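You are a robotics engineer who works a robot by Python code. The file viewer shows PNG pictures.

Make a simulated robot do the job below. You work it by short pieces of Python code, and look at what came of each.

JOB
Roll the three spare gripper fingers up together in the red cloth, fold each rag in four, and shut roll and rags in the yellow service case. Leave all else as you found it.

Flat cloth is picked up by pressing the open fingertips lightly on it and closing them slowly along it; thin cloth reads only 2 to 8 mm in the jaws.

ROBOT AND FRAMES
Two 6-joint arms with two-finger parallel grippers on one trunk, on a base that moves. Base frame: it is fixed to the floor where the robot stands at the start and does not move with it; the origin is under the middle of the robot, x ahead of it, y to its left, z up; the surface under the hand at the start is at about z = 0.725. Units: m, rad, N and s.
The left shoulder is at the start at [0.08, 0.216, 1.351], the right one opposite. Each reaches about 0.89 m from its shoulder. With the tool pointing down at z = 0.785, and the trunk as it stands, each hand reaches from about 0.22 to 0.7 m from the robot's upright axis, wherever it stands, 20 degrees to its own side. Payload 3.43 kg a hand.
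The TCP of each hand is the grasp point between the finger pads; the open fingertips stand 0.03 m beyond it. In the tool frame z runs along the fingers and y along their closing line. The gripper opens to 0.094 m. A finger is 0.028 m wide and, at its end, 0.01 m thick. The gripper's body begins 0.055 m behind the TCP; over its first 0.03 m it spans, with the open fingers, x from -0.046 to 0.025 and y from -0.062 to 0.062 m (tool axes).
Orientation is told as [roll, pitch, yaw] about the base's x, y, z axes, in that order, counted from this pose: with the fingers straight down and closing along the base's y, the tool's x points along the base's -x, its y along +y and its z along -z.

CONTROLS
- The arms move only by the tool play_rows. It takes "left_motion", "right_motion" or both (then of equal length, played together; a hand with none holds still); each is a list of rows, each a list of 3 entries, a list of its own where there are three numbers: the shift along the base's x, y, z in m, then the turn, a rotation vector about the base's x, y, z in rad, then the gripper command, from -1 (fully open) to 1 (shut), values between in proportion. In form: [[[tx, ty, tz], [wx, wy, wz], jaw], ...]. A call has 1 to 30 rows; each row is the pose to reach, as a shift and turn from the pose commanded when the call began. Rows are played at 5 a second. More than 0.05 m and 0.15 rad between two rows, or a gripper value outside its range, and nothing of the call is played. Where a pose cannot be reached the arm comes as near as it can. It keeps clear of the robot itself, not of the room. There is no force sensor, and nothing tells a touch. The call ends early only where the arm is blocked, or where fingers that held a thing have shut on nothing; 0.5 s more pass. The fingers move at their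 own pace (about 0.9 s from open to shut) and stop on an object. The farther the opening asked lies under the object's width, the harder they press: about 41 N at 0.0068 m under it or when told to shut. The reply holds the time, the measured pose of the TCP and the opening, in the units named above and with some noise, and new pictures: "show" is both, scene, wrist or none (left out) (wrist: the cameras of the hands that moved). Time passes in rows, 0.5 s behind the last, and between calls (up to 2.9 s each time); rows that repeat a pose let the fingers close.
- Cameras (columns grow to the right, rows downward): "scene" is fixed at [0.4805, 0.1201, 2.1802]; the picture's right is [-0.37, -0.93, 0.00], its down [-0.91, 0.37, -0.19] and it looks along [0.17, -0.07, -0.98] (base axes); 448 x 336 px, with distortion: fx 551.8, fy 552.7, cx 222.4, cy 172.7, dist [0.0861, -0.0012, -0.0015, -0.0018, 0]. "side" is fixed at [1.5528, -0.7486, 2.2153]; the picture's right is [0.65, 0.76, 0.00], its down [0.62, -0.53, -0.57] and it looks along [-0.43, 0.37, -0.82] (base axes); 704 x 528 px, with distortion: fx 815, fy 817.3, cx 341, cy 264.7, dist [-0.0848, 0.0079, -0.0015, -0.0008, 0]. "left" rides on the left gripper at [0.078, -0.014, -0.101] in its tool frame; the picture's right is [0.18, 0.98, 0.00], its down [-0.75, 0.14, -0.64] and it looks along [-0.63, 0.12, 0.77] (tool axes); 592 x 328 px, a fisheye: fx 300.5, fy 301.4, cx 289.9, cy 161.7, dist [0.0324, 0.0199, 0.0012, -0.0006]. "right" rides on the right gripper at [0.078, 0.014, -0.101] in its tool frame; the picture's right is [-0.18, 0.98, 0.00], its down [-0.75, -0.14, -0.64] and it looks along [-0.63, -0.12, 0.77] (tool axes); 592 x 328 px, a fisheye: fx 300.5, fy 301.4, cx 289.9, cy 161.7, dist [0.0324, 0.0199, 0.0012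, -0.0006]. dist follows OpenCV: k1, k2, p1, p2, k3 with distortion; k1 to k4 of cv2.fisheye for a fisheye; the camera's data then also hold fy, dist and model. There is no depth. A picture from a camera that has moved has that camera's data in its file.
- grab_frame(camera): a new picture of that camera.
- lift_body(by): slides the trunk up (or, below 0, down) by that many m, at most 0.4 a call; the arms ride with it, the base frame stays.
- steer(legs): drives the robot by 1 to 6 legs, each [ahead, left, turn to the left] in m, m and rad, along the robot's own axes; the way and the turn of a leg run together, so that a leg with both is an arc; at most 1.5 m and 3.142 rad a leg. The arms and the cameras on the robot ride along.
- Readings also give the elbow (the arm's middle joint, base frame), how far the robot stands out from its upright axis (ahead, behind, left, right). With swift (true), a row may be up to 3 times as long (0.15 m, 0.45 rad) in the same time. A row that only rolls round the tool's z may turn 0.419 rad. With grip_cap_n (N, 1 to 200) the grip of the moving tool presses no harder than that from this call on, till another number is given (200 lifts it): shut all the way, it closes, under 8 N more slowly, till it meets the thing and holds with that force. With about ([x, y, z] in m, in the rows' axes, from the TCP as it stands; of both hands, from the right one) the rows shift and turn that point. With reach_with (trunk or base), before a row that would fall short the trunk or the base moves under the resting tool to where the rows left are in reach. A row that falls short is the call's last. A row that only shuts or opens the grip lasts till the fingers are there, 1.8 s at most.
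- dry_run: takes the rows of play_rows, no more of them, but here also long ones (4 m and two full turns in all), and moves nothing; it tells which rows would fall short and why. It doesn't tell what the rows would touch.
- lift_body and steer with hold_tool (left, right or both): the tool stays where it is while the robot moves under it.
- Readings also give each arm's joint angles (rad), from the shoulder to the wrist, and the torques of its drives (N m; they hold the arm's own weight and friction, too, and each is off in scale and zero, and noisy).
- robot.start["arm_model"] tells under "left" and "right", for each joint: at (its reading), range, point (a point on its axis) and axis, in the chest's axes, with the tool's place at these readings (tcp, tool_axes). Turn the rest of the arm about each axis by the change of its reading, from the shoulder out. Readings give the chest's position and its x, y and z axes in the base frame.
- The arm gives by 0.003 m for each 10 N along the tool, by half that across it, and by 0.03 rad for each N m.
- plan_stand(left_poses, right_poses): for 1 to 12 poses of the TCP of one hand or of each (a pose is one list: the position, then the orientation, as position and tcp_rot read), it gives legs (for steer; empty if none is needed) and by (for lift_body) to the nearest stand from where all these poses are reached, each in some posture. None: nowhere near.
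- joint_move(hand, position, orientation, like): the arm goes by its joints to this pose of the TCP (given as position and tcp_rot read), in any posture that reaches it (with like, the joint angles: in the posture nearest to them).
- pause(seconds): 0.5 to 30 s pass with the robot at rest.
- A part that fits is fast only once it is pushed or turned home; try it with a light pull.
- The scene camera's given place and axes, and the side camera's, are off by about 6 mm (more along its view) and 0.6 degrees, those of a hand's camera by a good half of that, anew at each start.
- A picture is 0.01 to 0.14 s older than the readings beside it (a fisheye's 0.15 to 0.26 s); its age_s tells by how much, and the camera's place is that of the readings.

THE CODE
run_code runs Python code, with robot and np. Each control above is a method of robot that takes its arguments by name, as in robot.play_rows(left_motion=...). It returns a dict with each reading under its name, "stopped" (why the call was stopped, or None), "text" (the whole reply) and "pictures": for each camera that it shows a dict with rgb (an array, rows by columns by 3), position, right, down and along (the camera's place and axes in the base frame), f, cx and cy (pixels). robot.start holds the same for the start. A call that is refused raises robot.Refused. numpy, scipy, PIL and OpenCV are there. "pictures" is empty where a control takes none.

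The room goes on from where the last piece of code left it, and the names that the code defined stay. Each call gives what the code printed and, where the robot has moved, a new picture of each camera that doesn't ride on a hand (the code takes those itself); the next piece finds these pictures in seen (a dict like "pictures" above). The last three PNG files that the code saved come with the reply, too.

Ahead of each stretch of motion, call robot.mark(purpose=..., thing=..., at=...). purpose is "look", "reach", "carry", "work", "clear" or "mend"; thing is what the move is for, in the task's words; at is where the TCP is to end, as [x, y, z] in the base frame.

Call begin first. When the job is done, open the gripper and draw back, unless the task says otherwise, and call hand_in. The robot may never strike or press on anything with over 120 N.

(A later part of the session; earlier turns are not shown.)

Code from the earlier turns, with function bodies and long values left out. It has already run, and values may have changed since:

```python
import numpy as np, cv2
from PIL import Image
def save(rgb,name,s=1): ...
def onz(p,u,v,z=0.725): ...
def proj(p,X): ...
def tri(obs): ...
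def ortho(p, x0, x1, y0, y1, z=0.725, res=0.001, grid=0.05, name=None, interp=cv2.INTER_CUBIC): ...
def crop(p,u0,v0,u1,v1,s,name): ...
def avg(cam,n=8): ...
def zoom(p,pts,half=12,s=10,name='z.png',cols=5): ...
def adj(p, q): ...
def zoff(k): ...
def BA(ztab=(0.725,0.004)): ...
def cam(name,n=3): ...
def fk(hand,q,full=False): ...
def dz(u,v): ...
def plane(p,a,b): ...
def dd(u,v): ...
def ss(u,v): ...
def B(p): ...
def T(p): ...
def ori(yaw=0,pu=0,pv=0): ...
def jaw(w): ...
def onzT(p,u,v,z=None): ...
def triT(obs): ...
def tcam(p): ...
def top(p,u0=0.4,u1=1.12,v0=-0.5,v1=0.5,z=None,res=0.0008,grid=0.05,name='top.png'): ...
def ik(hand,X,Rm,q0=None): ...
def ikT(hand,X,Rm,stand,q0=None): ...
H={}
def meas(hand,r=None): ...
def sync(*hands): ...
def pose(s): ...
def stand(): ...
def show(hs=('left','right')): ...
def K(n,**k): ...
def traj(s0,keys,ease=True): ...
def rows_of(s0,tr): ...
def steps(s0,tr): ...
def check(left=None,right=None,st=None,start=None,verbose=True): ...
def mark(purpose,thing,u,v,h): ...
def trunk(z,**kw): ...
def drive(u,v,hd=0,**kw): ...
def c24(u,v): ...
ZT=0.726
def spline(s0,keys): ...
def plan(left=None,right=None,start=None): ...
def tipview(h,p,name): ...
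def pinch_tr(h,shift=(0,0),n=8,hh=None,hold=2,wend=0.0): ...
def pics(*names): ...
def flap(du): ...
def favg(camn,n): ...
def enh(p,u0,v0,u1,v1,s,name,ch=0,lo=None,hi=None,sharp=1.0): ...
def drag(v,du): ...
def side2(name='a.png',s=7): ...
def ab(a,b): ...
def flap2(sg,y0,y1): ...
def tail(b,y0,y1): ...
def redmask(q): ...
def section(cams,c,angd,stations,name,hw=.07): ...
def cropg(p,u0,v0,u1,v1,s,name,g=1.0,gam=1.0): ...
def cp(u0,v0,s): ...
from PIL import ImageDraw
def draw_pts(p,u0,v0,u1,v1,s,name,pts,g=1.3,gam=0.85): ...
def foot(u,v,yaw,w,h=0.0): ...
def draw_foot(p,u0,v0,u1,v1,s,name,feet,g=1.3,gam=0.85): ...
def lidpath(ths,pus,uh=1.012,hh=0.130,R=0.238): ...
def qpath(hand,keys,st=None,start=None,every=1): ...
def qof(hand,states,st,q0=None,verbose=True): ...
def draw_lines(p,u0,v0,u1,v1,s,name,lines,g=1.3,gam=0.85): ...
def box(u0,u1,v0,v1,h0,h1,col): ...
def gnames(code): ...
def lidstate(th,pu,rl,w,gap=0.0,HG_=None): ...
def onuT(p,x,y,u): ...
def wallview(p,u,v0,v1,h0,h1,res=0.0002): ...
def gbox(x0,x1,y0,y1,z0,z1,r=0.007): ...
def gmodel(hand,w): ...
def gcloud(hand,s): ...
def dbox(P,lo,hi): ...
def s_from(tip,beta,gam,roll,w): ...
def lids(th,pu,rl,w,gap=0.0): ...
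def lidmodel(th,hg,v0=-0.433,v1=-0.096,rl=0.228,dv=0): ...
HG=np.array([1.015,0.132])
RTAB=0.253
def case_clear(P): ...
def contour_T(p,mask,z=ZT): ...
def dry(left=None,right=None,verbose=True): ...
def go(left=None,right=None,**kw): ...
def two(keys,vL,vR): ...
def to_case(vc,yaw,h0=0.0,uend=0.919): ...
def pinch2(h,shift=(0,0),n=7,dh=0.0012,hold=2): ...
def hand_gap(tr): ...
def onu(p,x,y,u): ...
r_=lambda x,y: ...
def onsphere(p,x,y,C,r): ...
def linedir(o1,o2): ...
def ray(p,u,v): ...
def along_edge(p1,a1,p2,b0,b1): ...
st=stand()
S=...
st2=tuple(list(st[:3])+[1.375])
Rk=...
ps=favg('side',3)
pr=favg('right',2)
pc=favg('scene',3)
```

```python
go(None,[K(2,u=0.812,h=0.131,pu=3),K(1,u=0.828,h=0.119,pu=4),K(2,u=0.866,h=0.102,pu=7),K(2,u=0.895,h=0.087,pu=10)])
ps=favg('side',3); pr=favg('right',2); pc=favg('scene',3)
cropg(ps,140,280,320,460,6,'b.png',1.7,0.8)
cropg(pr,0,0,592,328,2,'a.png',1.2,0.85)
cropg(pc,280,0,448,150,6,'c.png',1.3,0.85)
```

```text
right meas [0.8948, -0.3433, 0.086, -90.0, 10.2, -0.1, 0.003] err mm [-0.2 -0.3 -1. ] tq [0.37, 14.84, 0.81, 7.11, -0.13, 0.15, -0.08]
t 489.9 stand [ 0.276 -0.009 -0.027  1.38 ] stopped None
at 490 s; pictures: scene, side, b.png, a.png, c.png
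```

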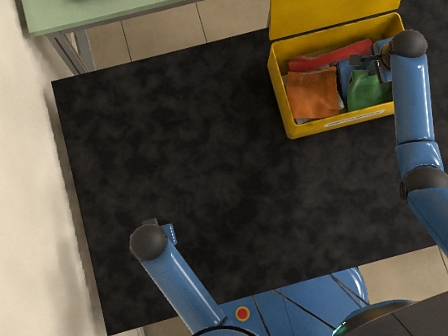

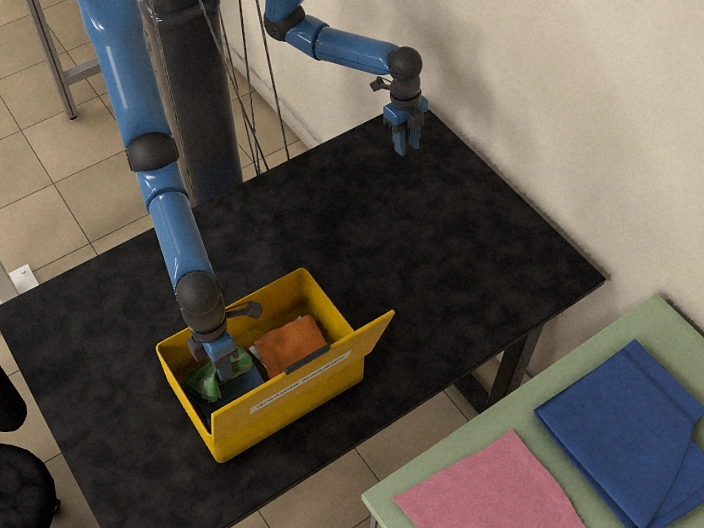

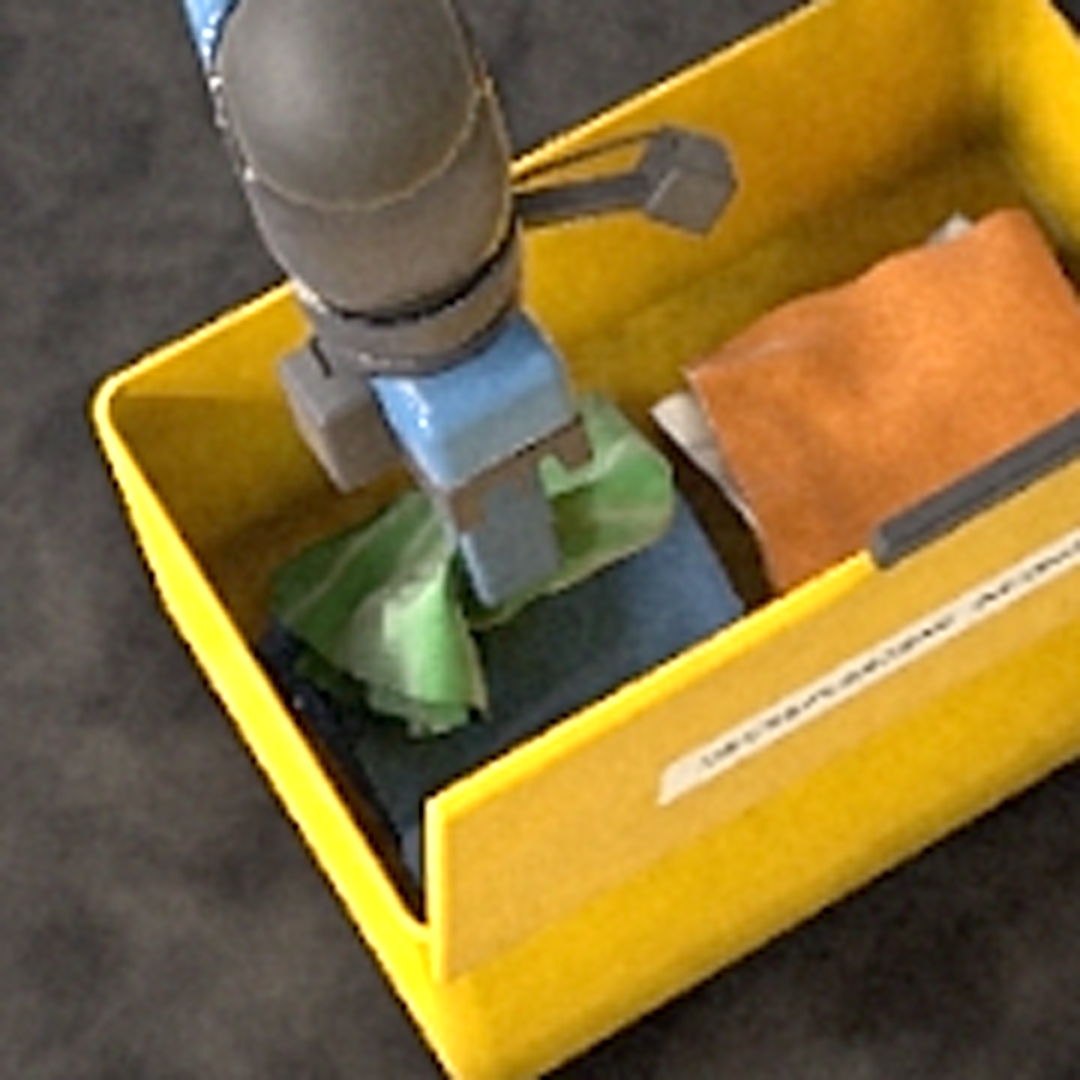

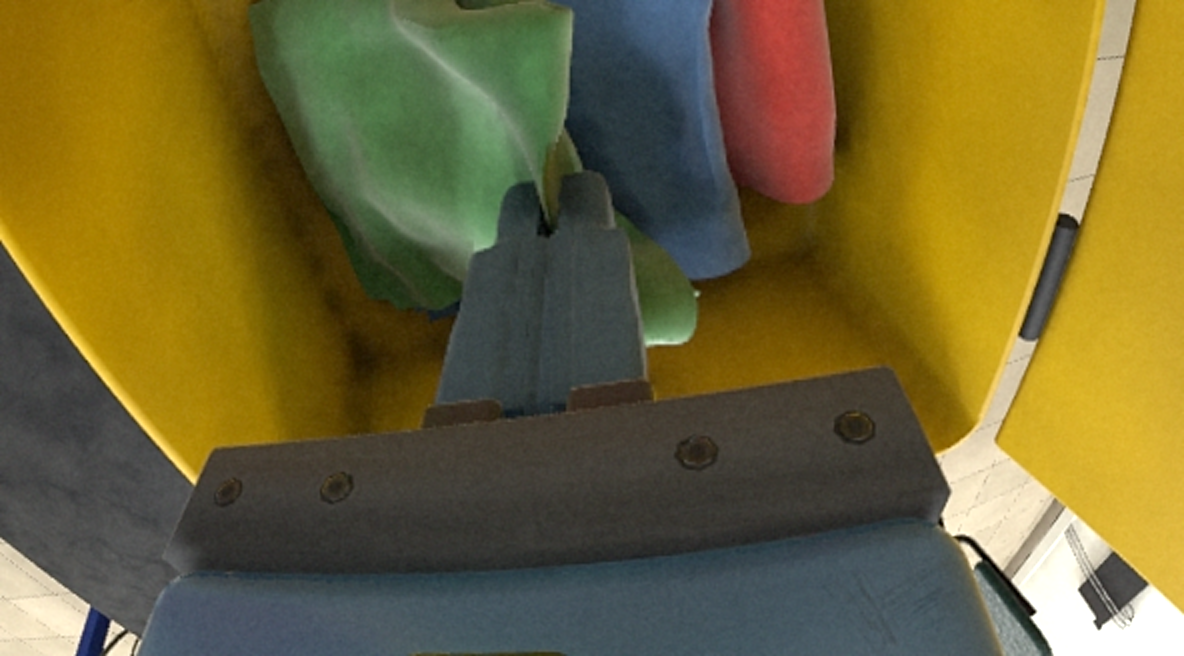

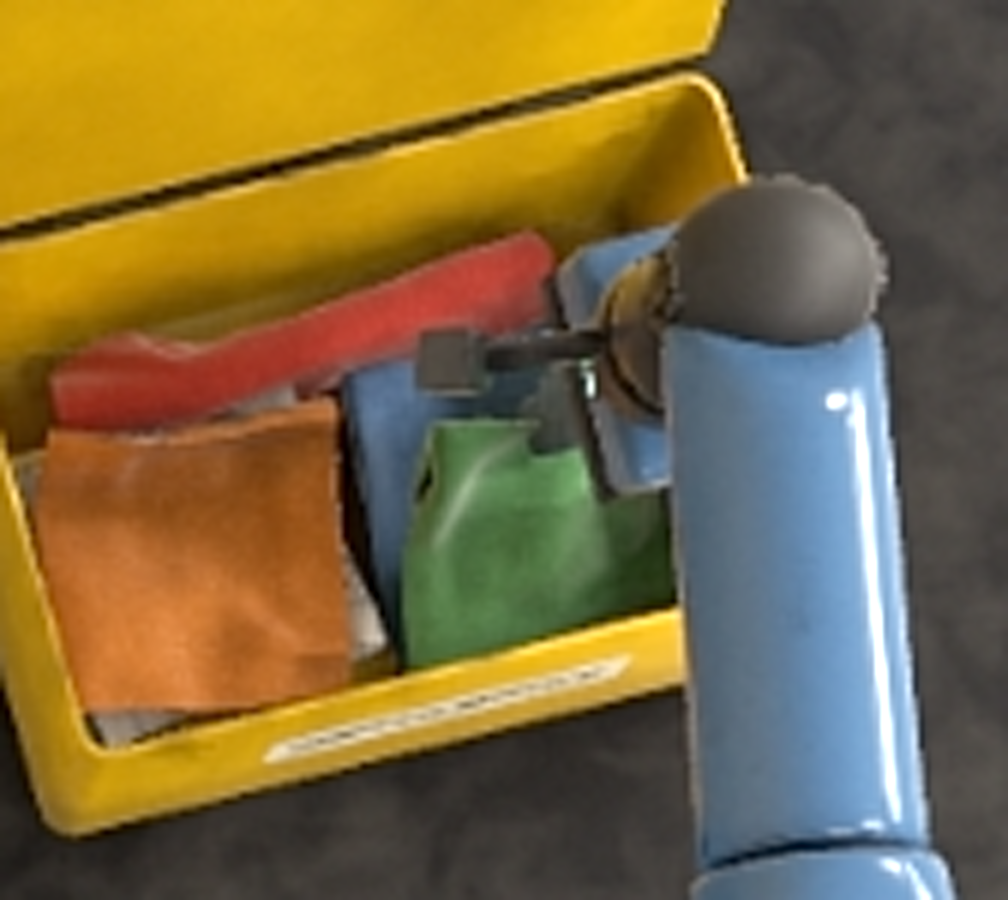

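```python
go(None,[K(2,u=0.928,h=0.066,pu=15),K(2,u=0.943,h=0.05,pu=17)])
ps=favg('side',4); pr=favg('right',3); pc=favg('scene',3)
cropg(ps,140,280,320,460,6,'b.png',1.9,0.8)
cropg(pr,0,0,592,328,2,'a.png',1.3,0.85)
cropg(pc,280,0,448,150,6,'c.png',1.3,0.85)
```

```text
right meas [0.9424, -0.3438, 0.0495, -90.2, 17.0, 0.2, 0.003] err mm [-0.6 -0.8 -0.5] tq [-0.17, 16.34, 0.72, 7.06, -0.11, 0.37, -0.03]
t 491.1 stand [ 0.276 -0.009 -0.027  1.38 ] stopped None
at 491 s; pictures: scene, side, b.png, a.png, c.png
```

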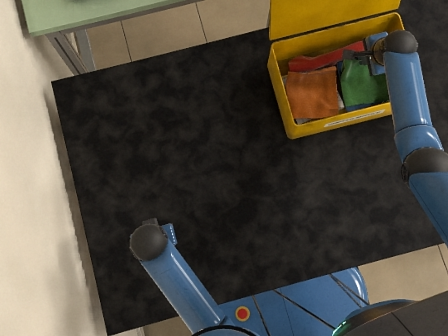

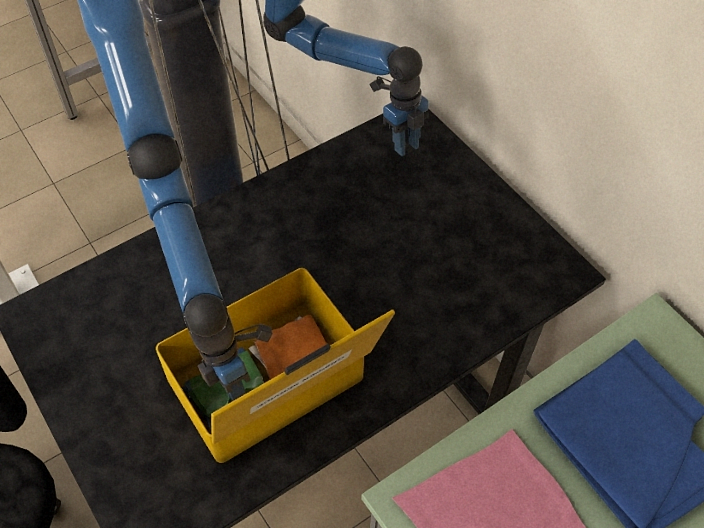

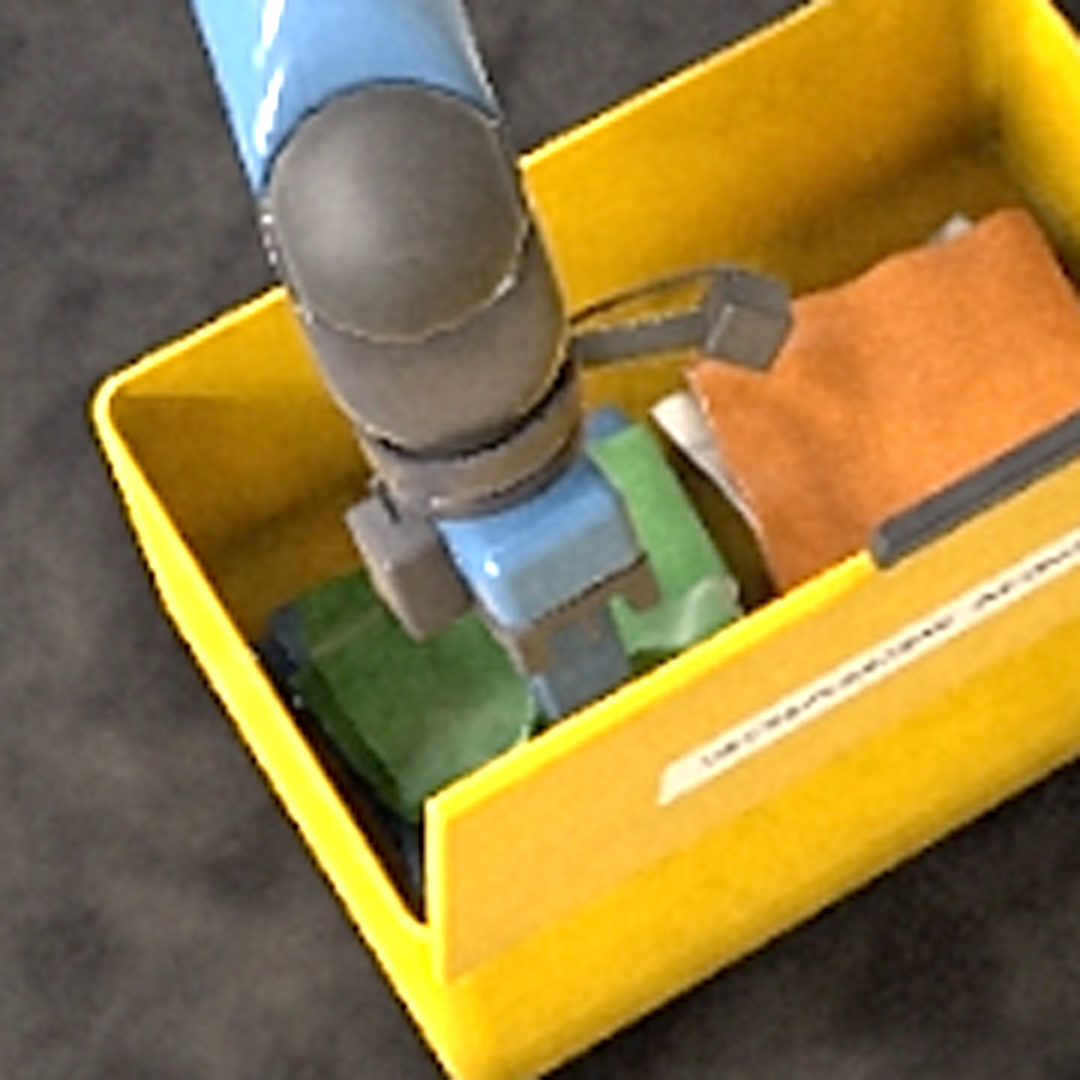

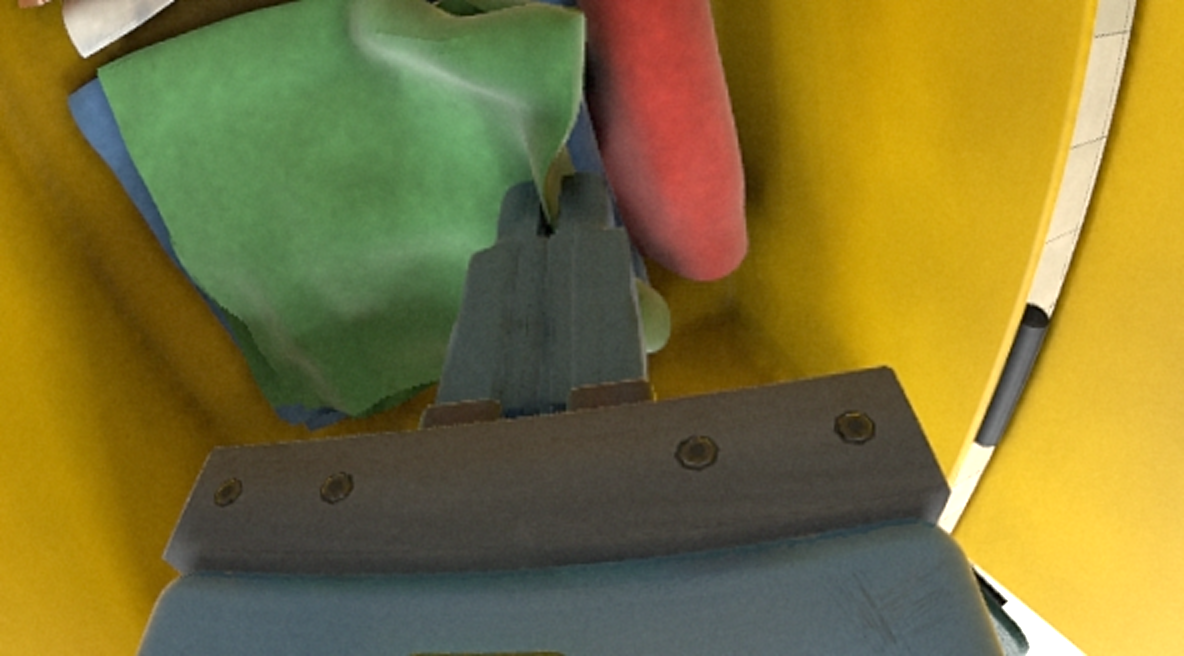

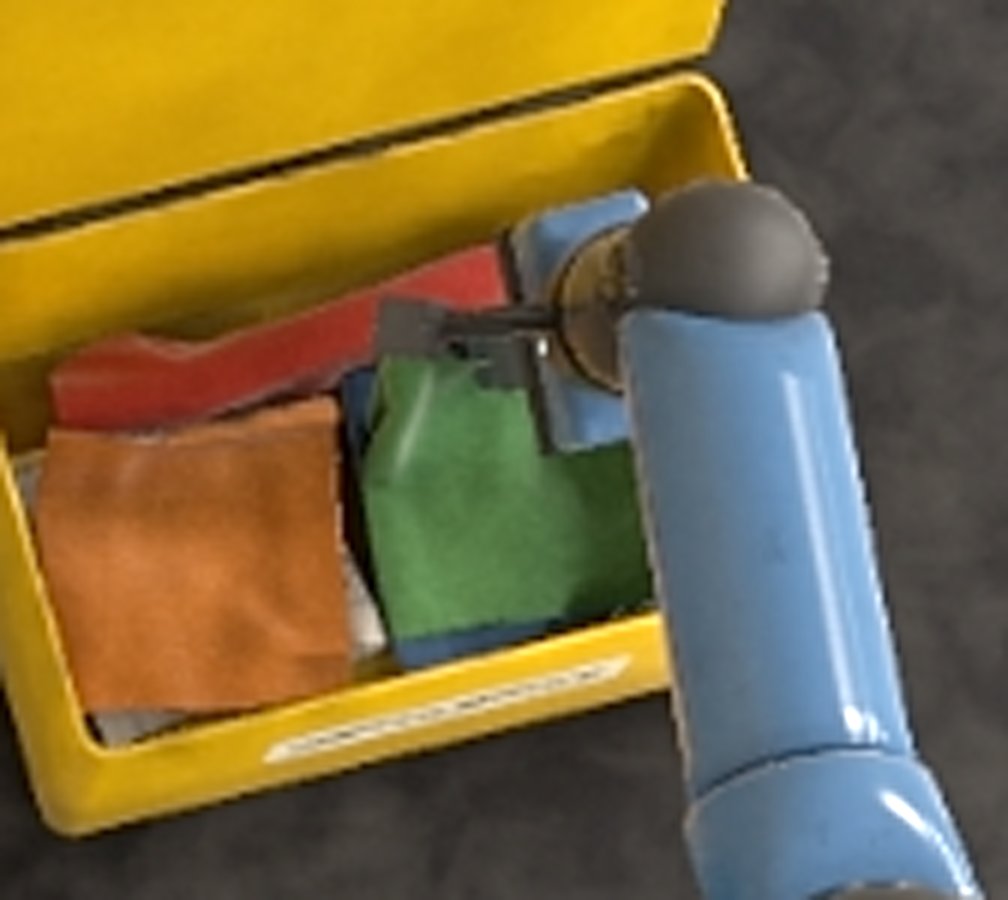

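```python
mark('clear','green rag',0.92,-0.33,0.17)
go(None,[K(2,u=0.94,w=0.02),K(2,u=0.949,h=0.066),K(2,u=0.945,h=0.11),K(2,u=0.93,v=-0.335,h=0.165,pu=18,w=0.026)])
ps=favg('side',4); pr=favg('right',3); pc=favg('scene',4)
cropg(ps,140,280,320,460,6,'b.png',1.9,0.8)
cropg(pr,0,0,592,328,2,'a.png',1.3,0.85)
cropg(pc,280,0,448,150,6,'c.png',1.3,0.85)
```

```text
right meas [0.9298, -0.3357, 0.164, -90.2, 18.1, -0.2, 0.026] err mm [-0.2 -0.7 -1. ] tq [0.37, 15.93, 0.71, 6.87, 0.02, 0.31, -0.15]
t 493.4 stand [ 0.276 -0.009 -0.027  1.38 ] stopped None
at 493 s; pictures: scene, side, b.png, a.png, c.png
```

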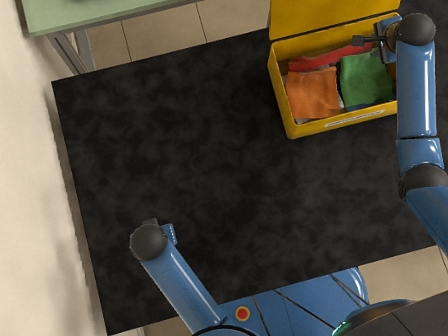

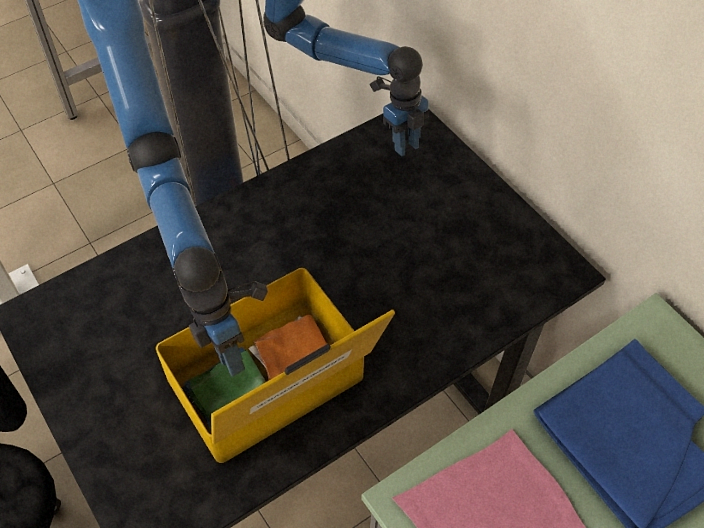

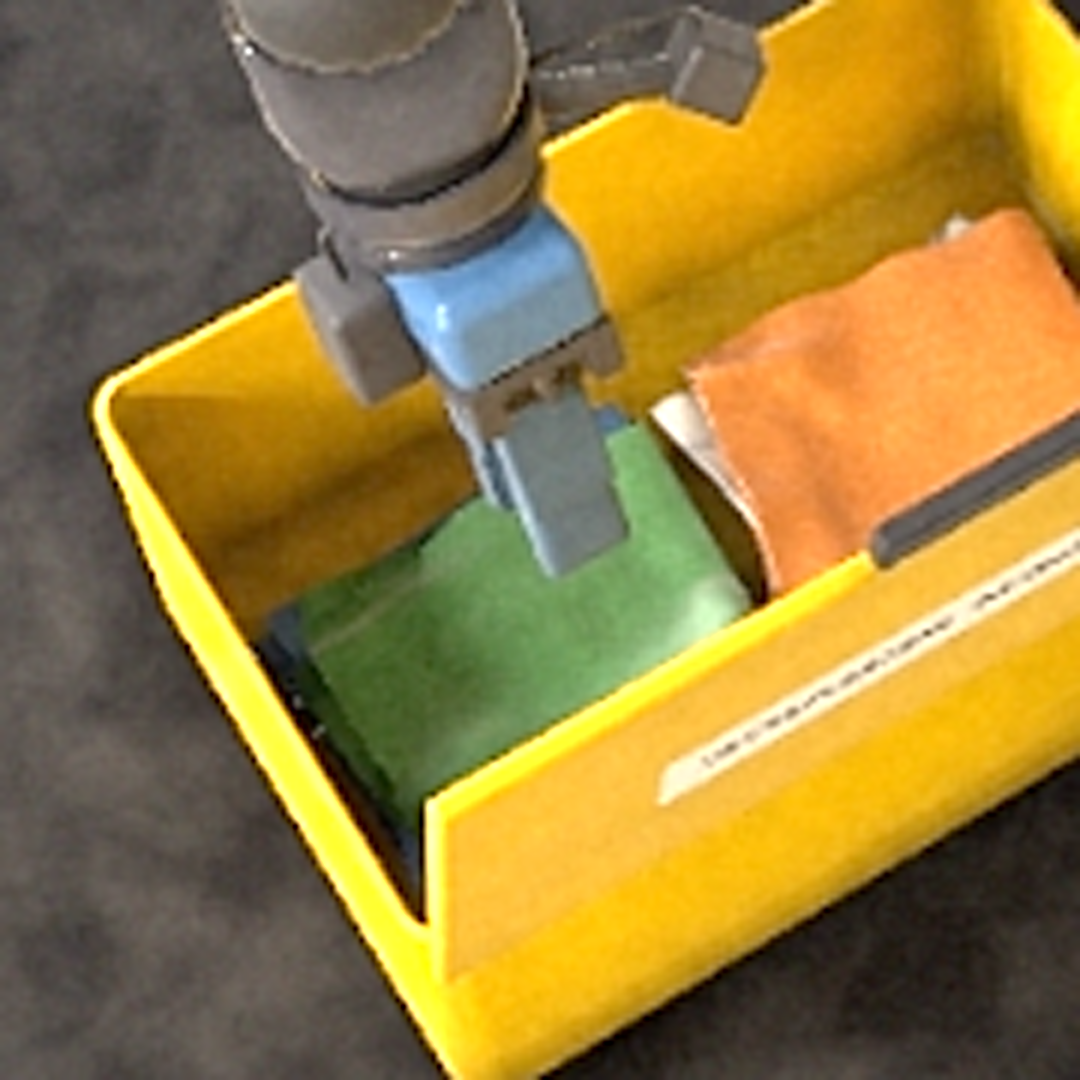

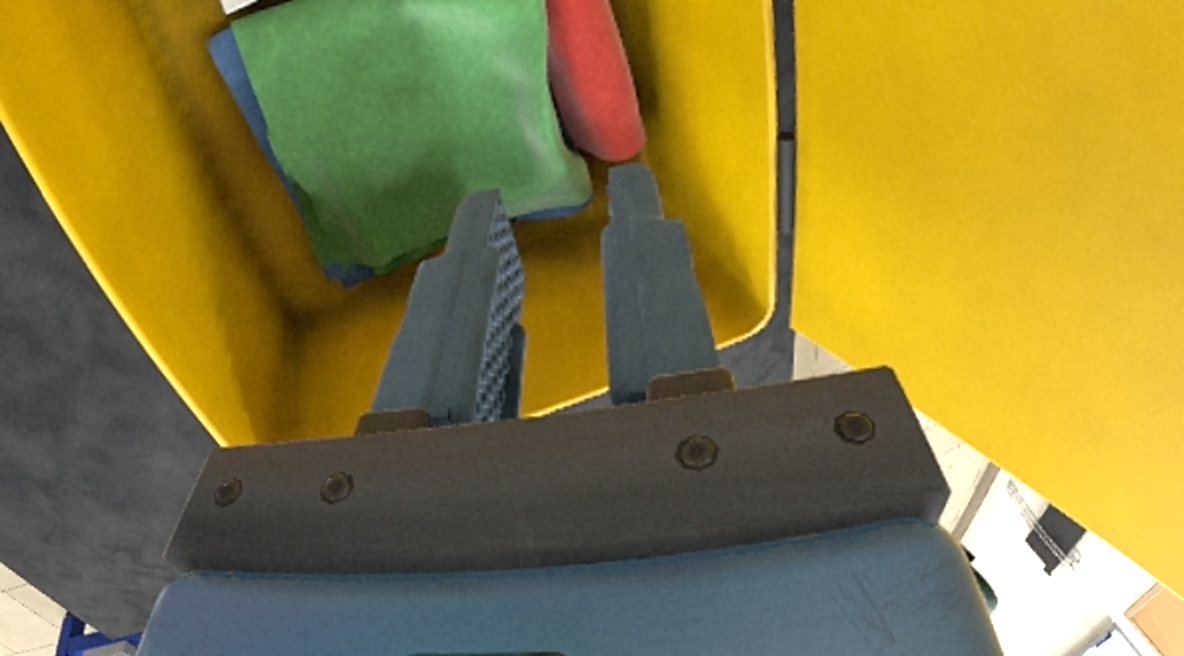

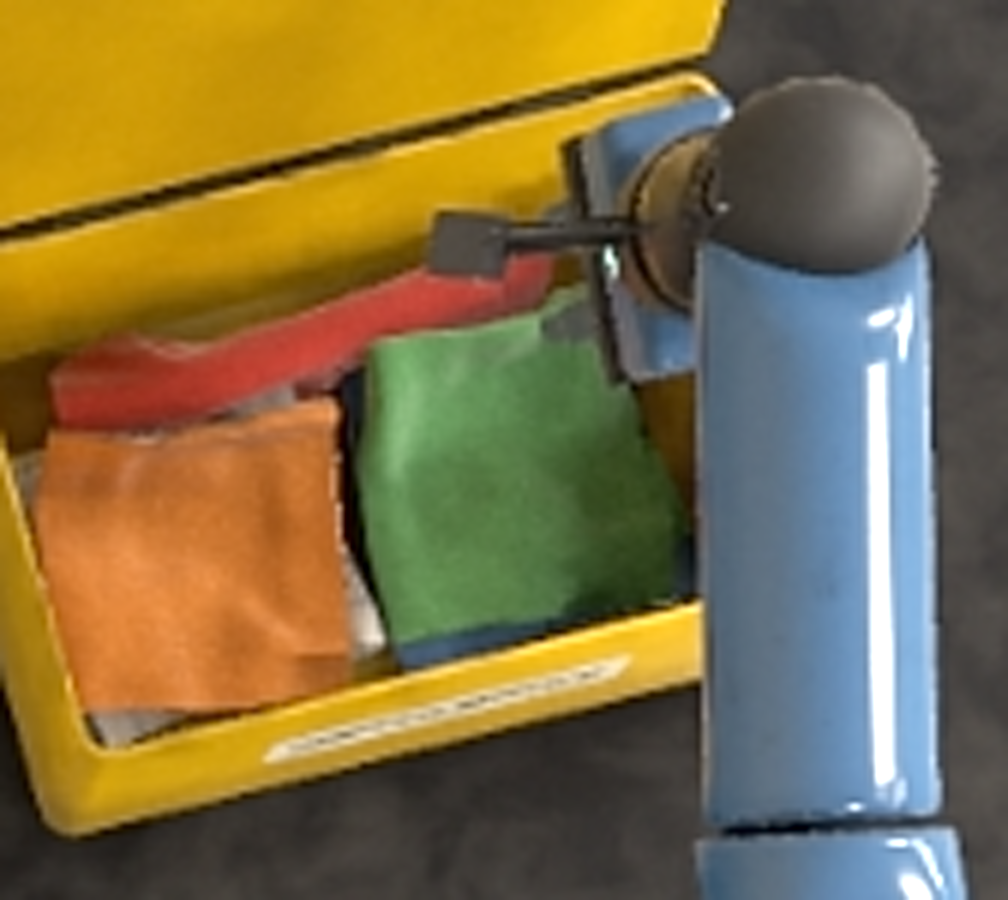

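```python
pr=favg('right',12); ps=favg('side',14); pc=favg('scene',10)
cropg(pr,90,0,330,160,5,'a.png',1.9,0.75)
cropg(ps,172,340,272,430,12,'b.png',2.8,0.75)
top(pc,0.78,1.03,-0.45,-0.09,z=ZT+0.035,res=0.00035,grid=0.05,name='c.png')
```

```text
at 493 s; pictures: a.png, b.png, c.png
```

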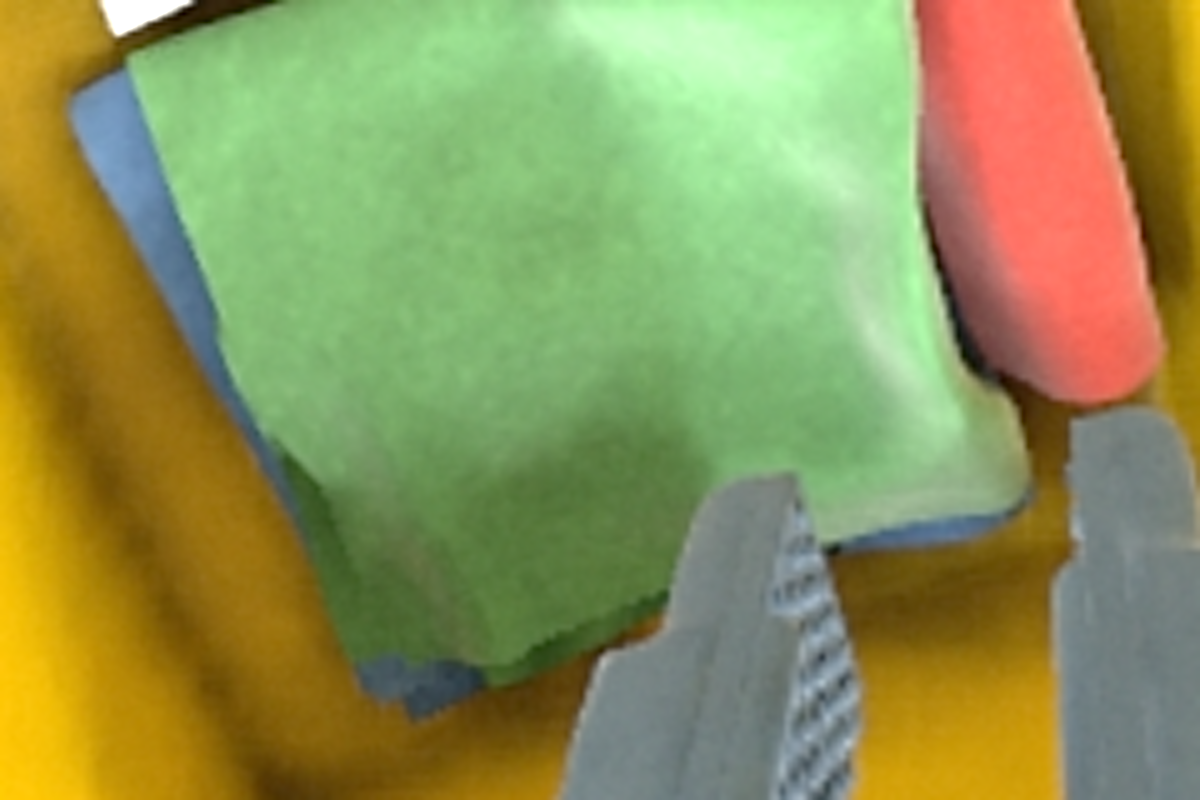

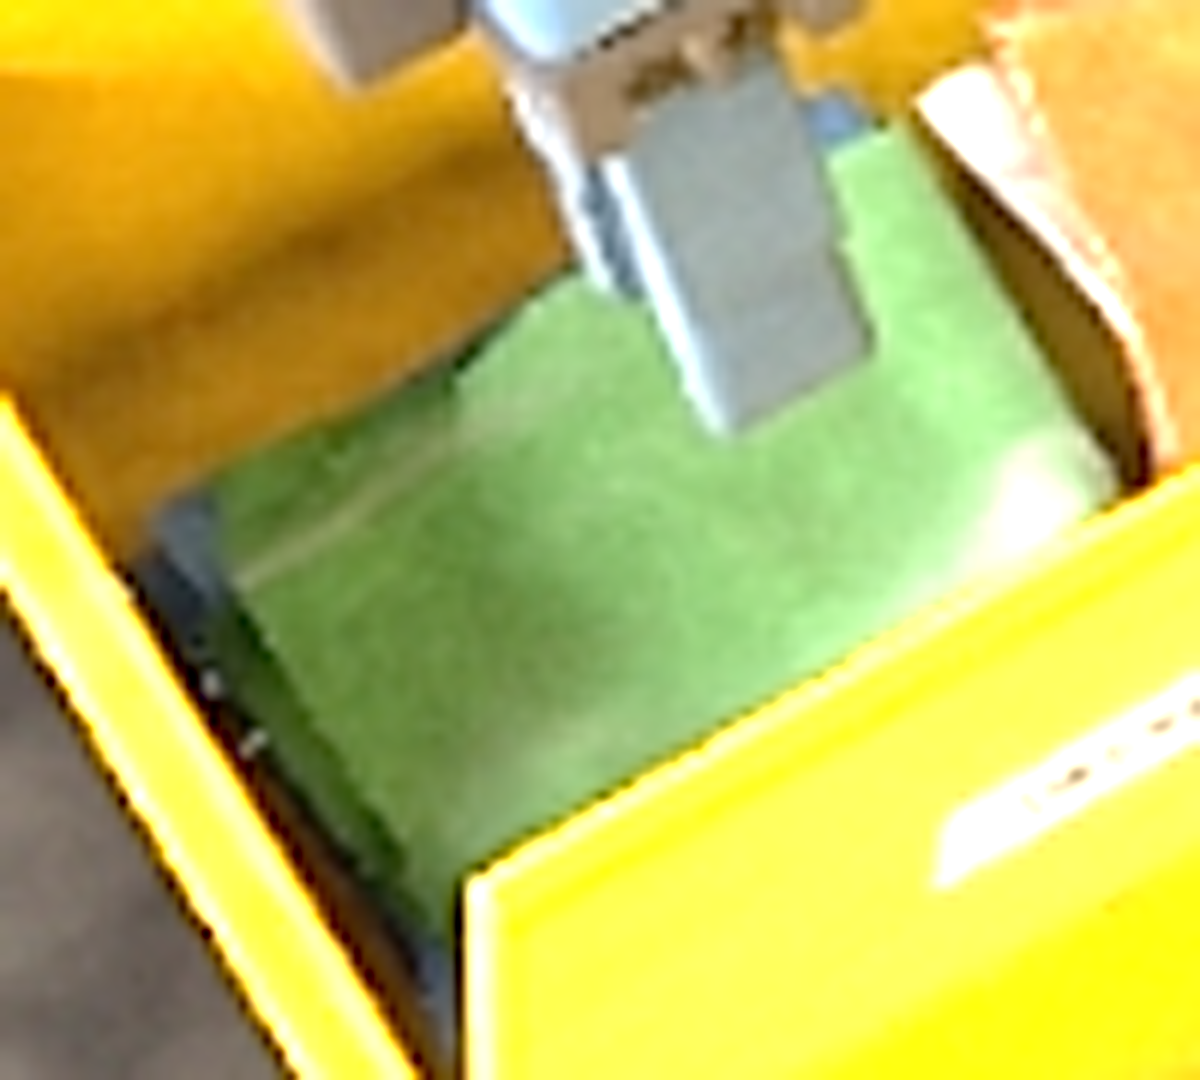

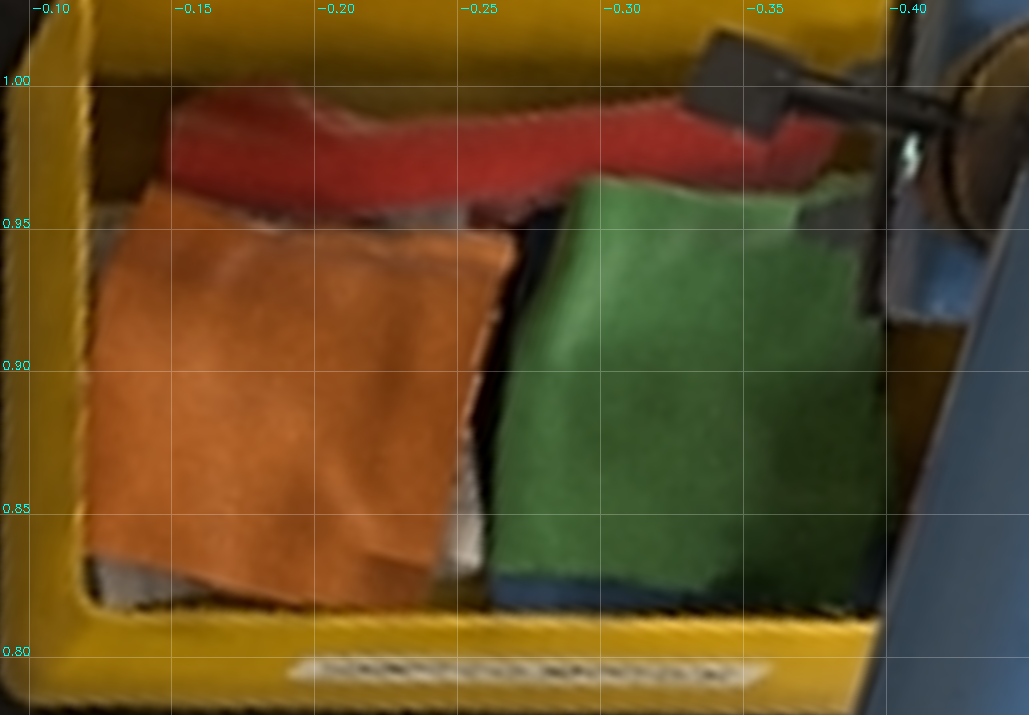

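```python
print(HG,RTAB)
for a in [(106,20,.226,.03),(102,20,.226,.03),(60,38,.234,.03),(9,66,.232,.03)]:
    print(a,lids(*a))
cropg(ps,190,290,410,470,5,'a.png',1.5,0.8)
cropg(pc,240,0,448,60,5,'b.png',1.3,0.85)
```

```text
[1.015 0.132] 0.253
(106, 20, 0.226, 0.03) {'u': np.float64(1.0894669083345536), 'h': np.float64(0.3549267201435791), 'pu': 20, 'w': 0.03, 'v': -0.243, 'yaw': 90}
(102, 20, 0.226, 0.03) {'u': np.float64(1.0741271362351346), 'h': np.float64(0.3586074832973607), 'pu': 20, 'w': 0.03, 'v': -0.243, 'yaw': 90}
(60, 38, 0.234, 0.03) {'u': np.float64(0.9080881104965318), 'h': np.float64(0.3428848666154435), 'pu': 38, 'w': 0.03, 'v': -0.243, 'yaw': 90}
(9, 66, 0.232, 0.03) {'u': np.float64(0.7907642394378901), 'h': np.float64(0.17446294491482414), 'pu': 66, 'w': 0.03, 'v': -0.243, 'yaw': 90}
at 493 s; pictures: a.png, b.png
```

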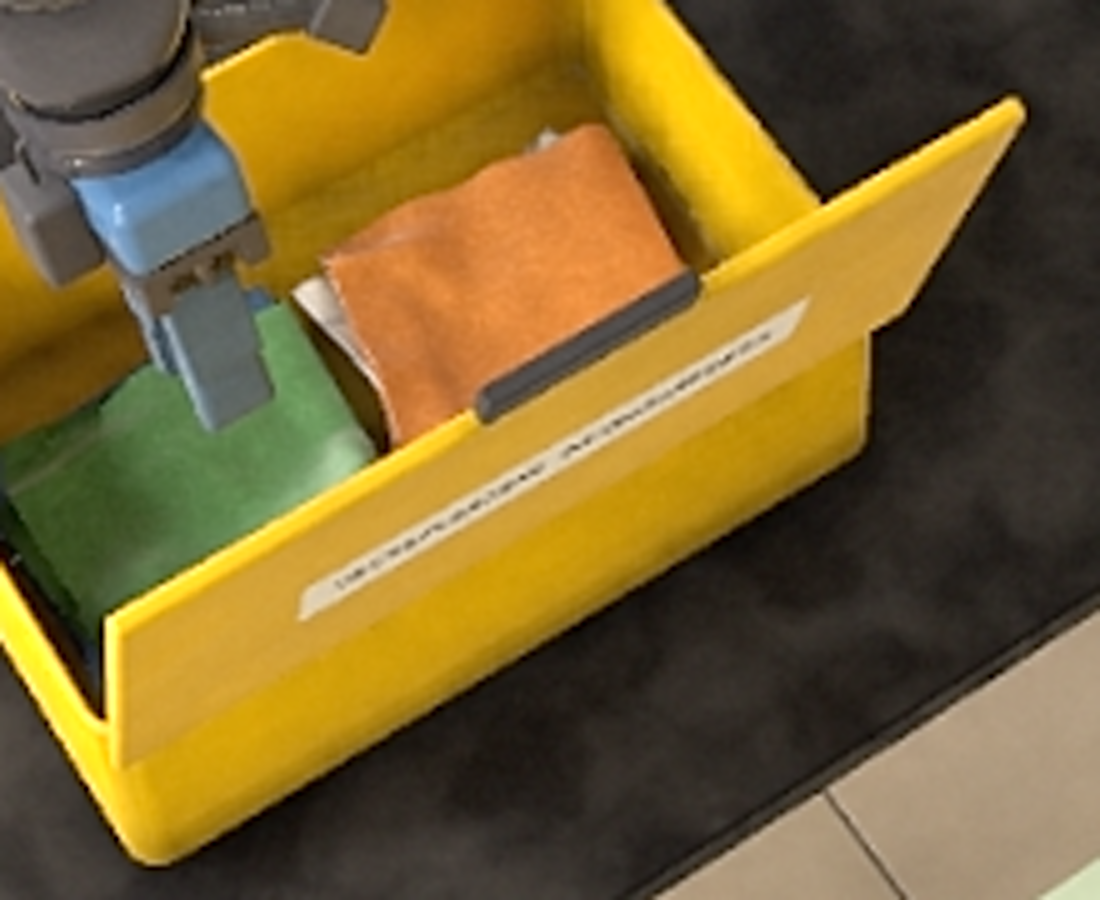

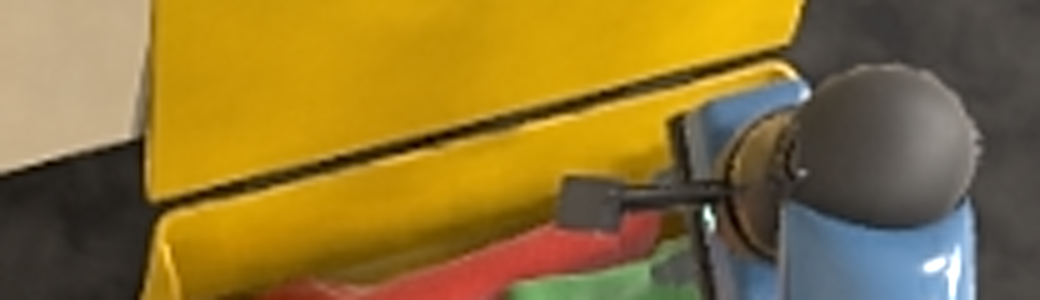

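```python
c=cp(190,290,5)
# tab top edge ends and lid corners: intersect with cylinder about hinge
def cyl(p,x,y,r,hg=(1.019,0.131)):
    best=None
    for h in np.arange(0.25,0.42,0.0002):
        X=onzT(p,x,y,ZT+h);d=abs(np.hypot(X[0]-hg[0],h-hg[1])-r)
        if best is None or d<best[0]: best=(d,X[0],X[1],h)
    _,u,v,h=best
    return np.round([u,v,h,np.degrees(np.arctan2(h-hg[1],-(u-hg[0])))],4)
for nm,px,r in [('tabR',(484,400),0.255),('tabL',(690,281),0.255),('lidR',(113,622),0.233),('lidL',(1017,103),0.233)]:
    print(nm,cyl(ps,*c(*px),r))
L=lidmodel(107,(1.019,0.131));print(type(L),len(L),L[0] if len(L) else None)
```

```text
tabR [  1.0894  -0.3079   0.3762 106.0159]
tabL [  1.0901  -0.2324   0.3758 106.1973]
lidR [  1.0804  -0.4361   0.3558 105.2843]
lidL [ 1.08500e+00 -1.00500e-01  3.54400e-01  1.06459e+02]
<class 'list'> 3 ([(np.float64(1.0247378285357782), -0.433, np.float64(0.12924576977166358)), (np.float64(1.0913985772125623), -0.433, np.float64(0.34728325413123573)), (np.float64(1.0913985772125623), -0.096, np.float64(0.34728325413123573)), (np.float64(1.0247378285357782), -0.096, np.float64(0.12924576977166358)), (np.float64(1.0247378285357782), -0.433, np.float64(0.12924576977166358))], 'red')
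at 493 s; pictures: none, as the robot has not moved
```

```python
HN=np.array([1.019,0.131])
def lidpts(th):
    t=np.radians(th);e=np.array([-np.cos(t),np.sin(t)]);n=np.array([np.sin(t),np.cos(t)]);return e,n
def cage(th,pu,depth=0.018,w=0.036,v=-0.266,yaw=-90,off=0.0):
    e,n=lidpts(th);p=np.radians(pu);d=np.array([np.sin(p),-np.cos(p)]);cc=np.array([np.cos(p),np.sin(p)])
    P=HN+0.255*e+0.004*n   # tab's end, mid-plane
    # point of mid-plane at fingertip depth
    s=(depth)/np.dot(-e,d);P2=P-s*e
    mid=(P+P2)/2
    tip=mid+d*(np.dot(P2-mid,d))+off*cc
    return dict(u=tip[0],h=tip[1],pu=pu,w=w,v=v,yaw=yaw)
pl_=[(106,22,.024),(98,23,.024),(88,26,.024),(75,31,.023),(60,38,.022),(46,46,.022),(32,54,.021),(18,61,.02),(8,64,.016),(3,64,.012)]
S=[]
for th,pu,dp in pl_:
    k=cage(th,pu,dp);S.append([k['u'],k['v'],k['h'],k['yaw'],k['pu'],0,k['w']])
S=np.array(S)
pre=S[0].copy();pre[0]-=0.045*np.sin(np.radians(22));pre[2]+=0.045*np.cos(np.radians(22))
_=qof('right',np.vstack([pre,S]),stand())
im=Image.new('RGB',(1100,1000),'white');dr=ImageDraw.Draw(im)
f=lambda P:((P[0]-0.62)*2000,1000-(P[1]-0.05)*2000)
dr.line([f((0.788,0.131)),f((0.788,0)),f((1.015,0)),f((1.015,0.131))],fill='orange',width=3)
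for (th,pu,dp),s in zip(pl_,S):
    e,n=lidpts(th)
    dr.polygon([f(HN),f(HN+.255*e),f(HN+.255*e+.008*n),f(HN+.008*n)],outline='black')
    p=np.radians(pu);d=np.array([np.sin(p),-np.cos(p)]);cc=np.array([np.cos(p),np.sin(p)]);t=np.array([s[0],s[2]])
    for sg in (-1,1):
        a=t+sg*cc*s[6]/2;b=a+sg*cc*0.01
        dr.polygon([f(a),f(b),f(b-0.085*d+sg*cc*0.008),f(a-0.085*d)],outline='blue')
    dr.polygon([f(t-0.085*d+cc*.062),f(t-0.085*d-cc*.062),f(t-0.115*d-cc*.062),f(t-0.115*d+cc*.062)],outline='gray')
im.save('a.png')
```

```text
[  1.077  -0.266   0.391 -90.     22.      0.   ] q [ 0.06  1.04  0.98  0.02 -1.64  1.51] e0.000 el [ 0.69 -0.25  1.23] wr [ 0.99 -0.27  1.33]
[  1.093  -0.266   0.349 -90.     22.      0.   ] q [ 0.06  1.07  0.79  0.02 -1.47  1.51] e0.000 el [ 0.69 -0.25  1.24] wr [ 1.01 -0.27  1.29]
[  1.061  -0.266   0.358 -90.     23.      0.   ] q [ 0.07  0.93  1.09  0.03 -1.62  1.51] e0.000 el [ 0.67 -0.25  1.19] wr [ 0.97 -0.27  1.3 ]
[  1.02   -0.266   0.362 -90.     26.      0.   ] q [ 0.07  0.78  1.4   0.03 -1.73  1.51] e0.000 el [ 0.64 -0.25  1.15] wr [ 0.92 -0.27  1.3 ]
[  0.966  -0.266   0.357 -90.     31.      0.   ] q [ 0.08  0.58  1.72  0.04 -1.77  1.51] e0.000 el [ 0.59 -0.24  1.1 ] wr [ 0.84 -0.27  1.28]
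[  0.907  -0.266   0.336 -90.     38.      0.   ] q [ 0.1   0.34  2.    0.06 -1.68  1.5 ] e0.000 el [ 0.51 -0.24  1.05] wr [ 0.76 -0.27  1.25]
[  0.86   -0.266   0.302 -90.     46.      0.   ] q [ 0.12  0.08  2.16  0.09 -1.44  1.47] e0.000 el [ 0.42 -0.23  1.02] wr [ 0.69 -0.27  1.19]
[  0.822  -0.266   0.258 -90.     54.      0.   ] q [ 0.15 -0.16  2.18  0.13 -1.09  1.42] e0.000 el [ 0.33 -0.22  1.02] wr [ 0.63 -0.27  1.12]
[  0.796  -0.266   0.206 -90.     61.      0.   ] q [ 0.17 -0.33  2.07  0.23 -0.71  1.31] e0.000 el [ 0.28 -0.21  1.03] wr [ 0.59 -0.27  1.05]
[  0.783  -0.266   0.166 -90.     64.      0.   ] q [ 0.19 -0.38  1.95  0.36 -0.49  1.17] e0.000 el [ 0.26 -0.21  1.03] wr [ 0.57 -0.27  0.99]
[  0.776  -0.266   0.145 -90.     64.      0.   ] q [ 0.19 -0.38  1.89  0.42 -0.43  1.1 ] e0.000 el [ 0.26 -0.21  1.03] wr [ 0.57 -0.27  0.97]
at 493 s; pictures: a.png
```

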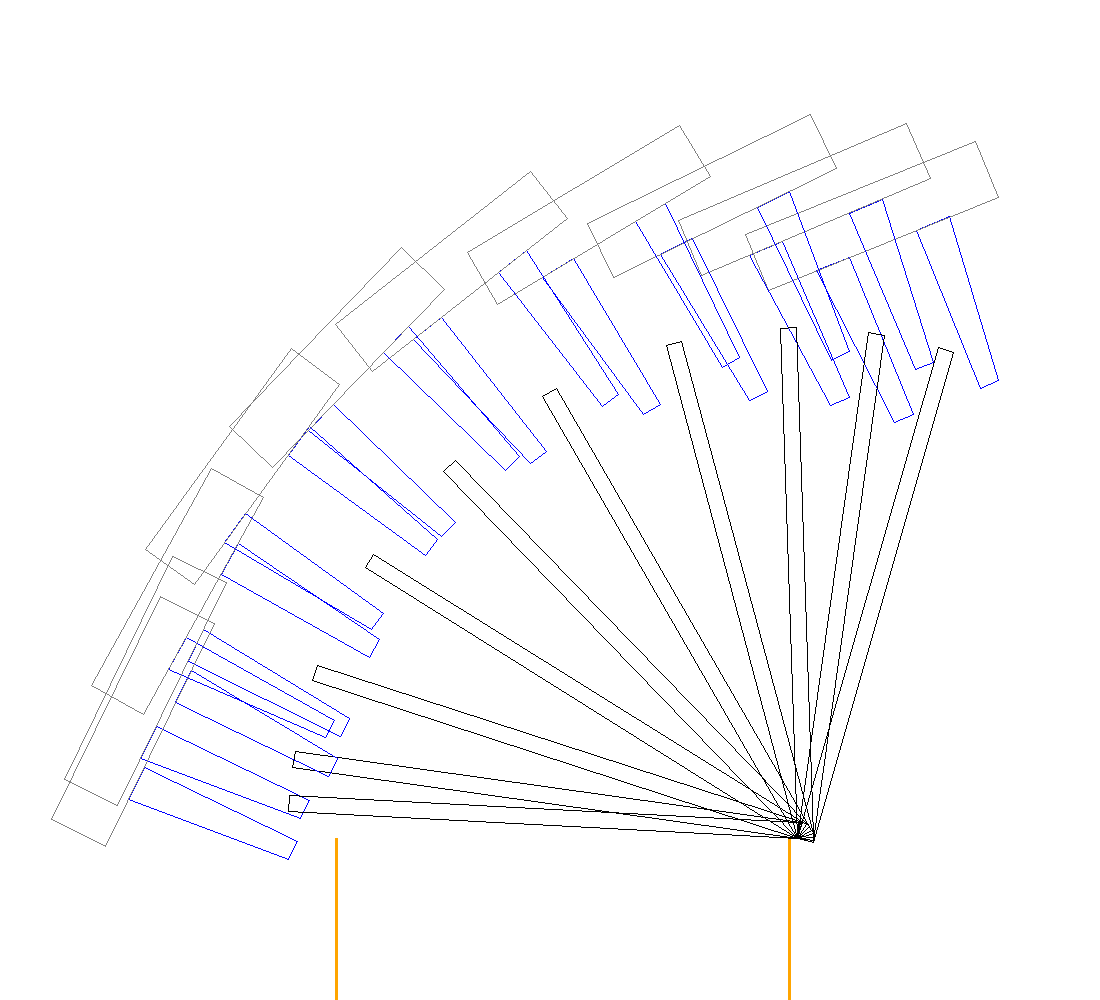

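```python
k0=cage(106,22,0.024,w=0.044,off=-0.002);print(k0)
d=np.array([np.sin(np.radians(22)),-np.cos(np.radians(22))])
Rk=[K(3,u=0.95,v=-0.305,h=0.28,pu=20,w=0.035),K(3,u=1.0,v=-0.277,h=0.375,pu=22,w=0.044),K(2,u=1.045,v=-0.267,h=0.398),K(2,u=k0['u']-0.043*d[0],v=-0.266,h=k0['h']-0.043*d[1])]
check(None,Rk)
mark('reach','yellow service case',k0['u'],-0.266,k0['h'])
go(None,Rk)
ps=favg('side',4); pr=favg('right',3); pc=favg('scene',4)
cropg(ps,230,270,410,450,6,'b.png',1.5,0.8)
cropg(pr,0,0,592,328,2,'a.png',1.1,0.85)
cropg(pc,260,0,448,150,6,'c.png',1.3,0.85)
```

```text
{'u': np.float64(1.0915760180255105), 'h': np.float64(0.34850546038020264), 'pu': 22, 'w': 0.044, 'v': -0.266, 'yaw': -90}
right rows 10 step 0.044 0.014 unreach [] 0.0 elbowq 0.98..1.54 wristq -1.85 roll 1.38..1.51 elbow zmin 1.08 vmax -0.25
right meas [1.0751, -0.2661, 0.3873, -90.3, 21.6, -0.0, 0.0447] err mm [-0.4 -0.1 -1.1] tq [-0.1, 21.77, 0.71, 7.11, -0.17, 0.44, -0.07]
t 495.8 stand [ 0.276 -0.009 -0.027  1.38 ] stopped None
at 496 s; pictures: scene, side, b.png, a.png, c.png
```

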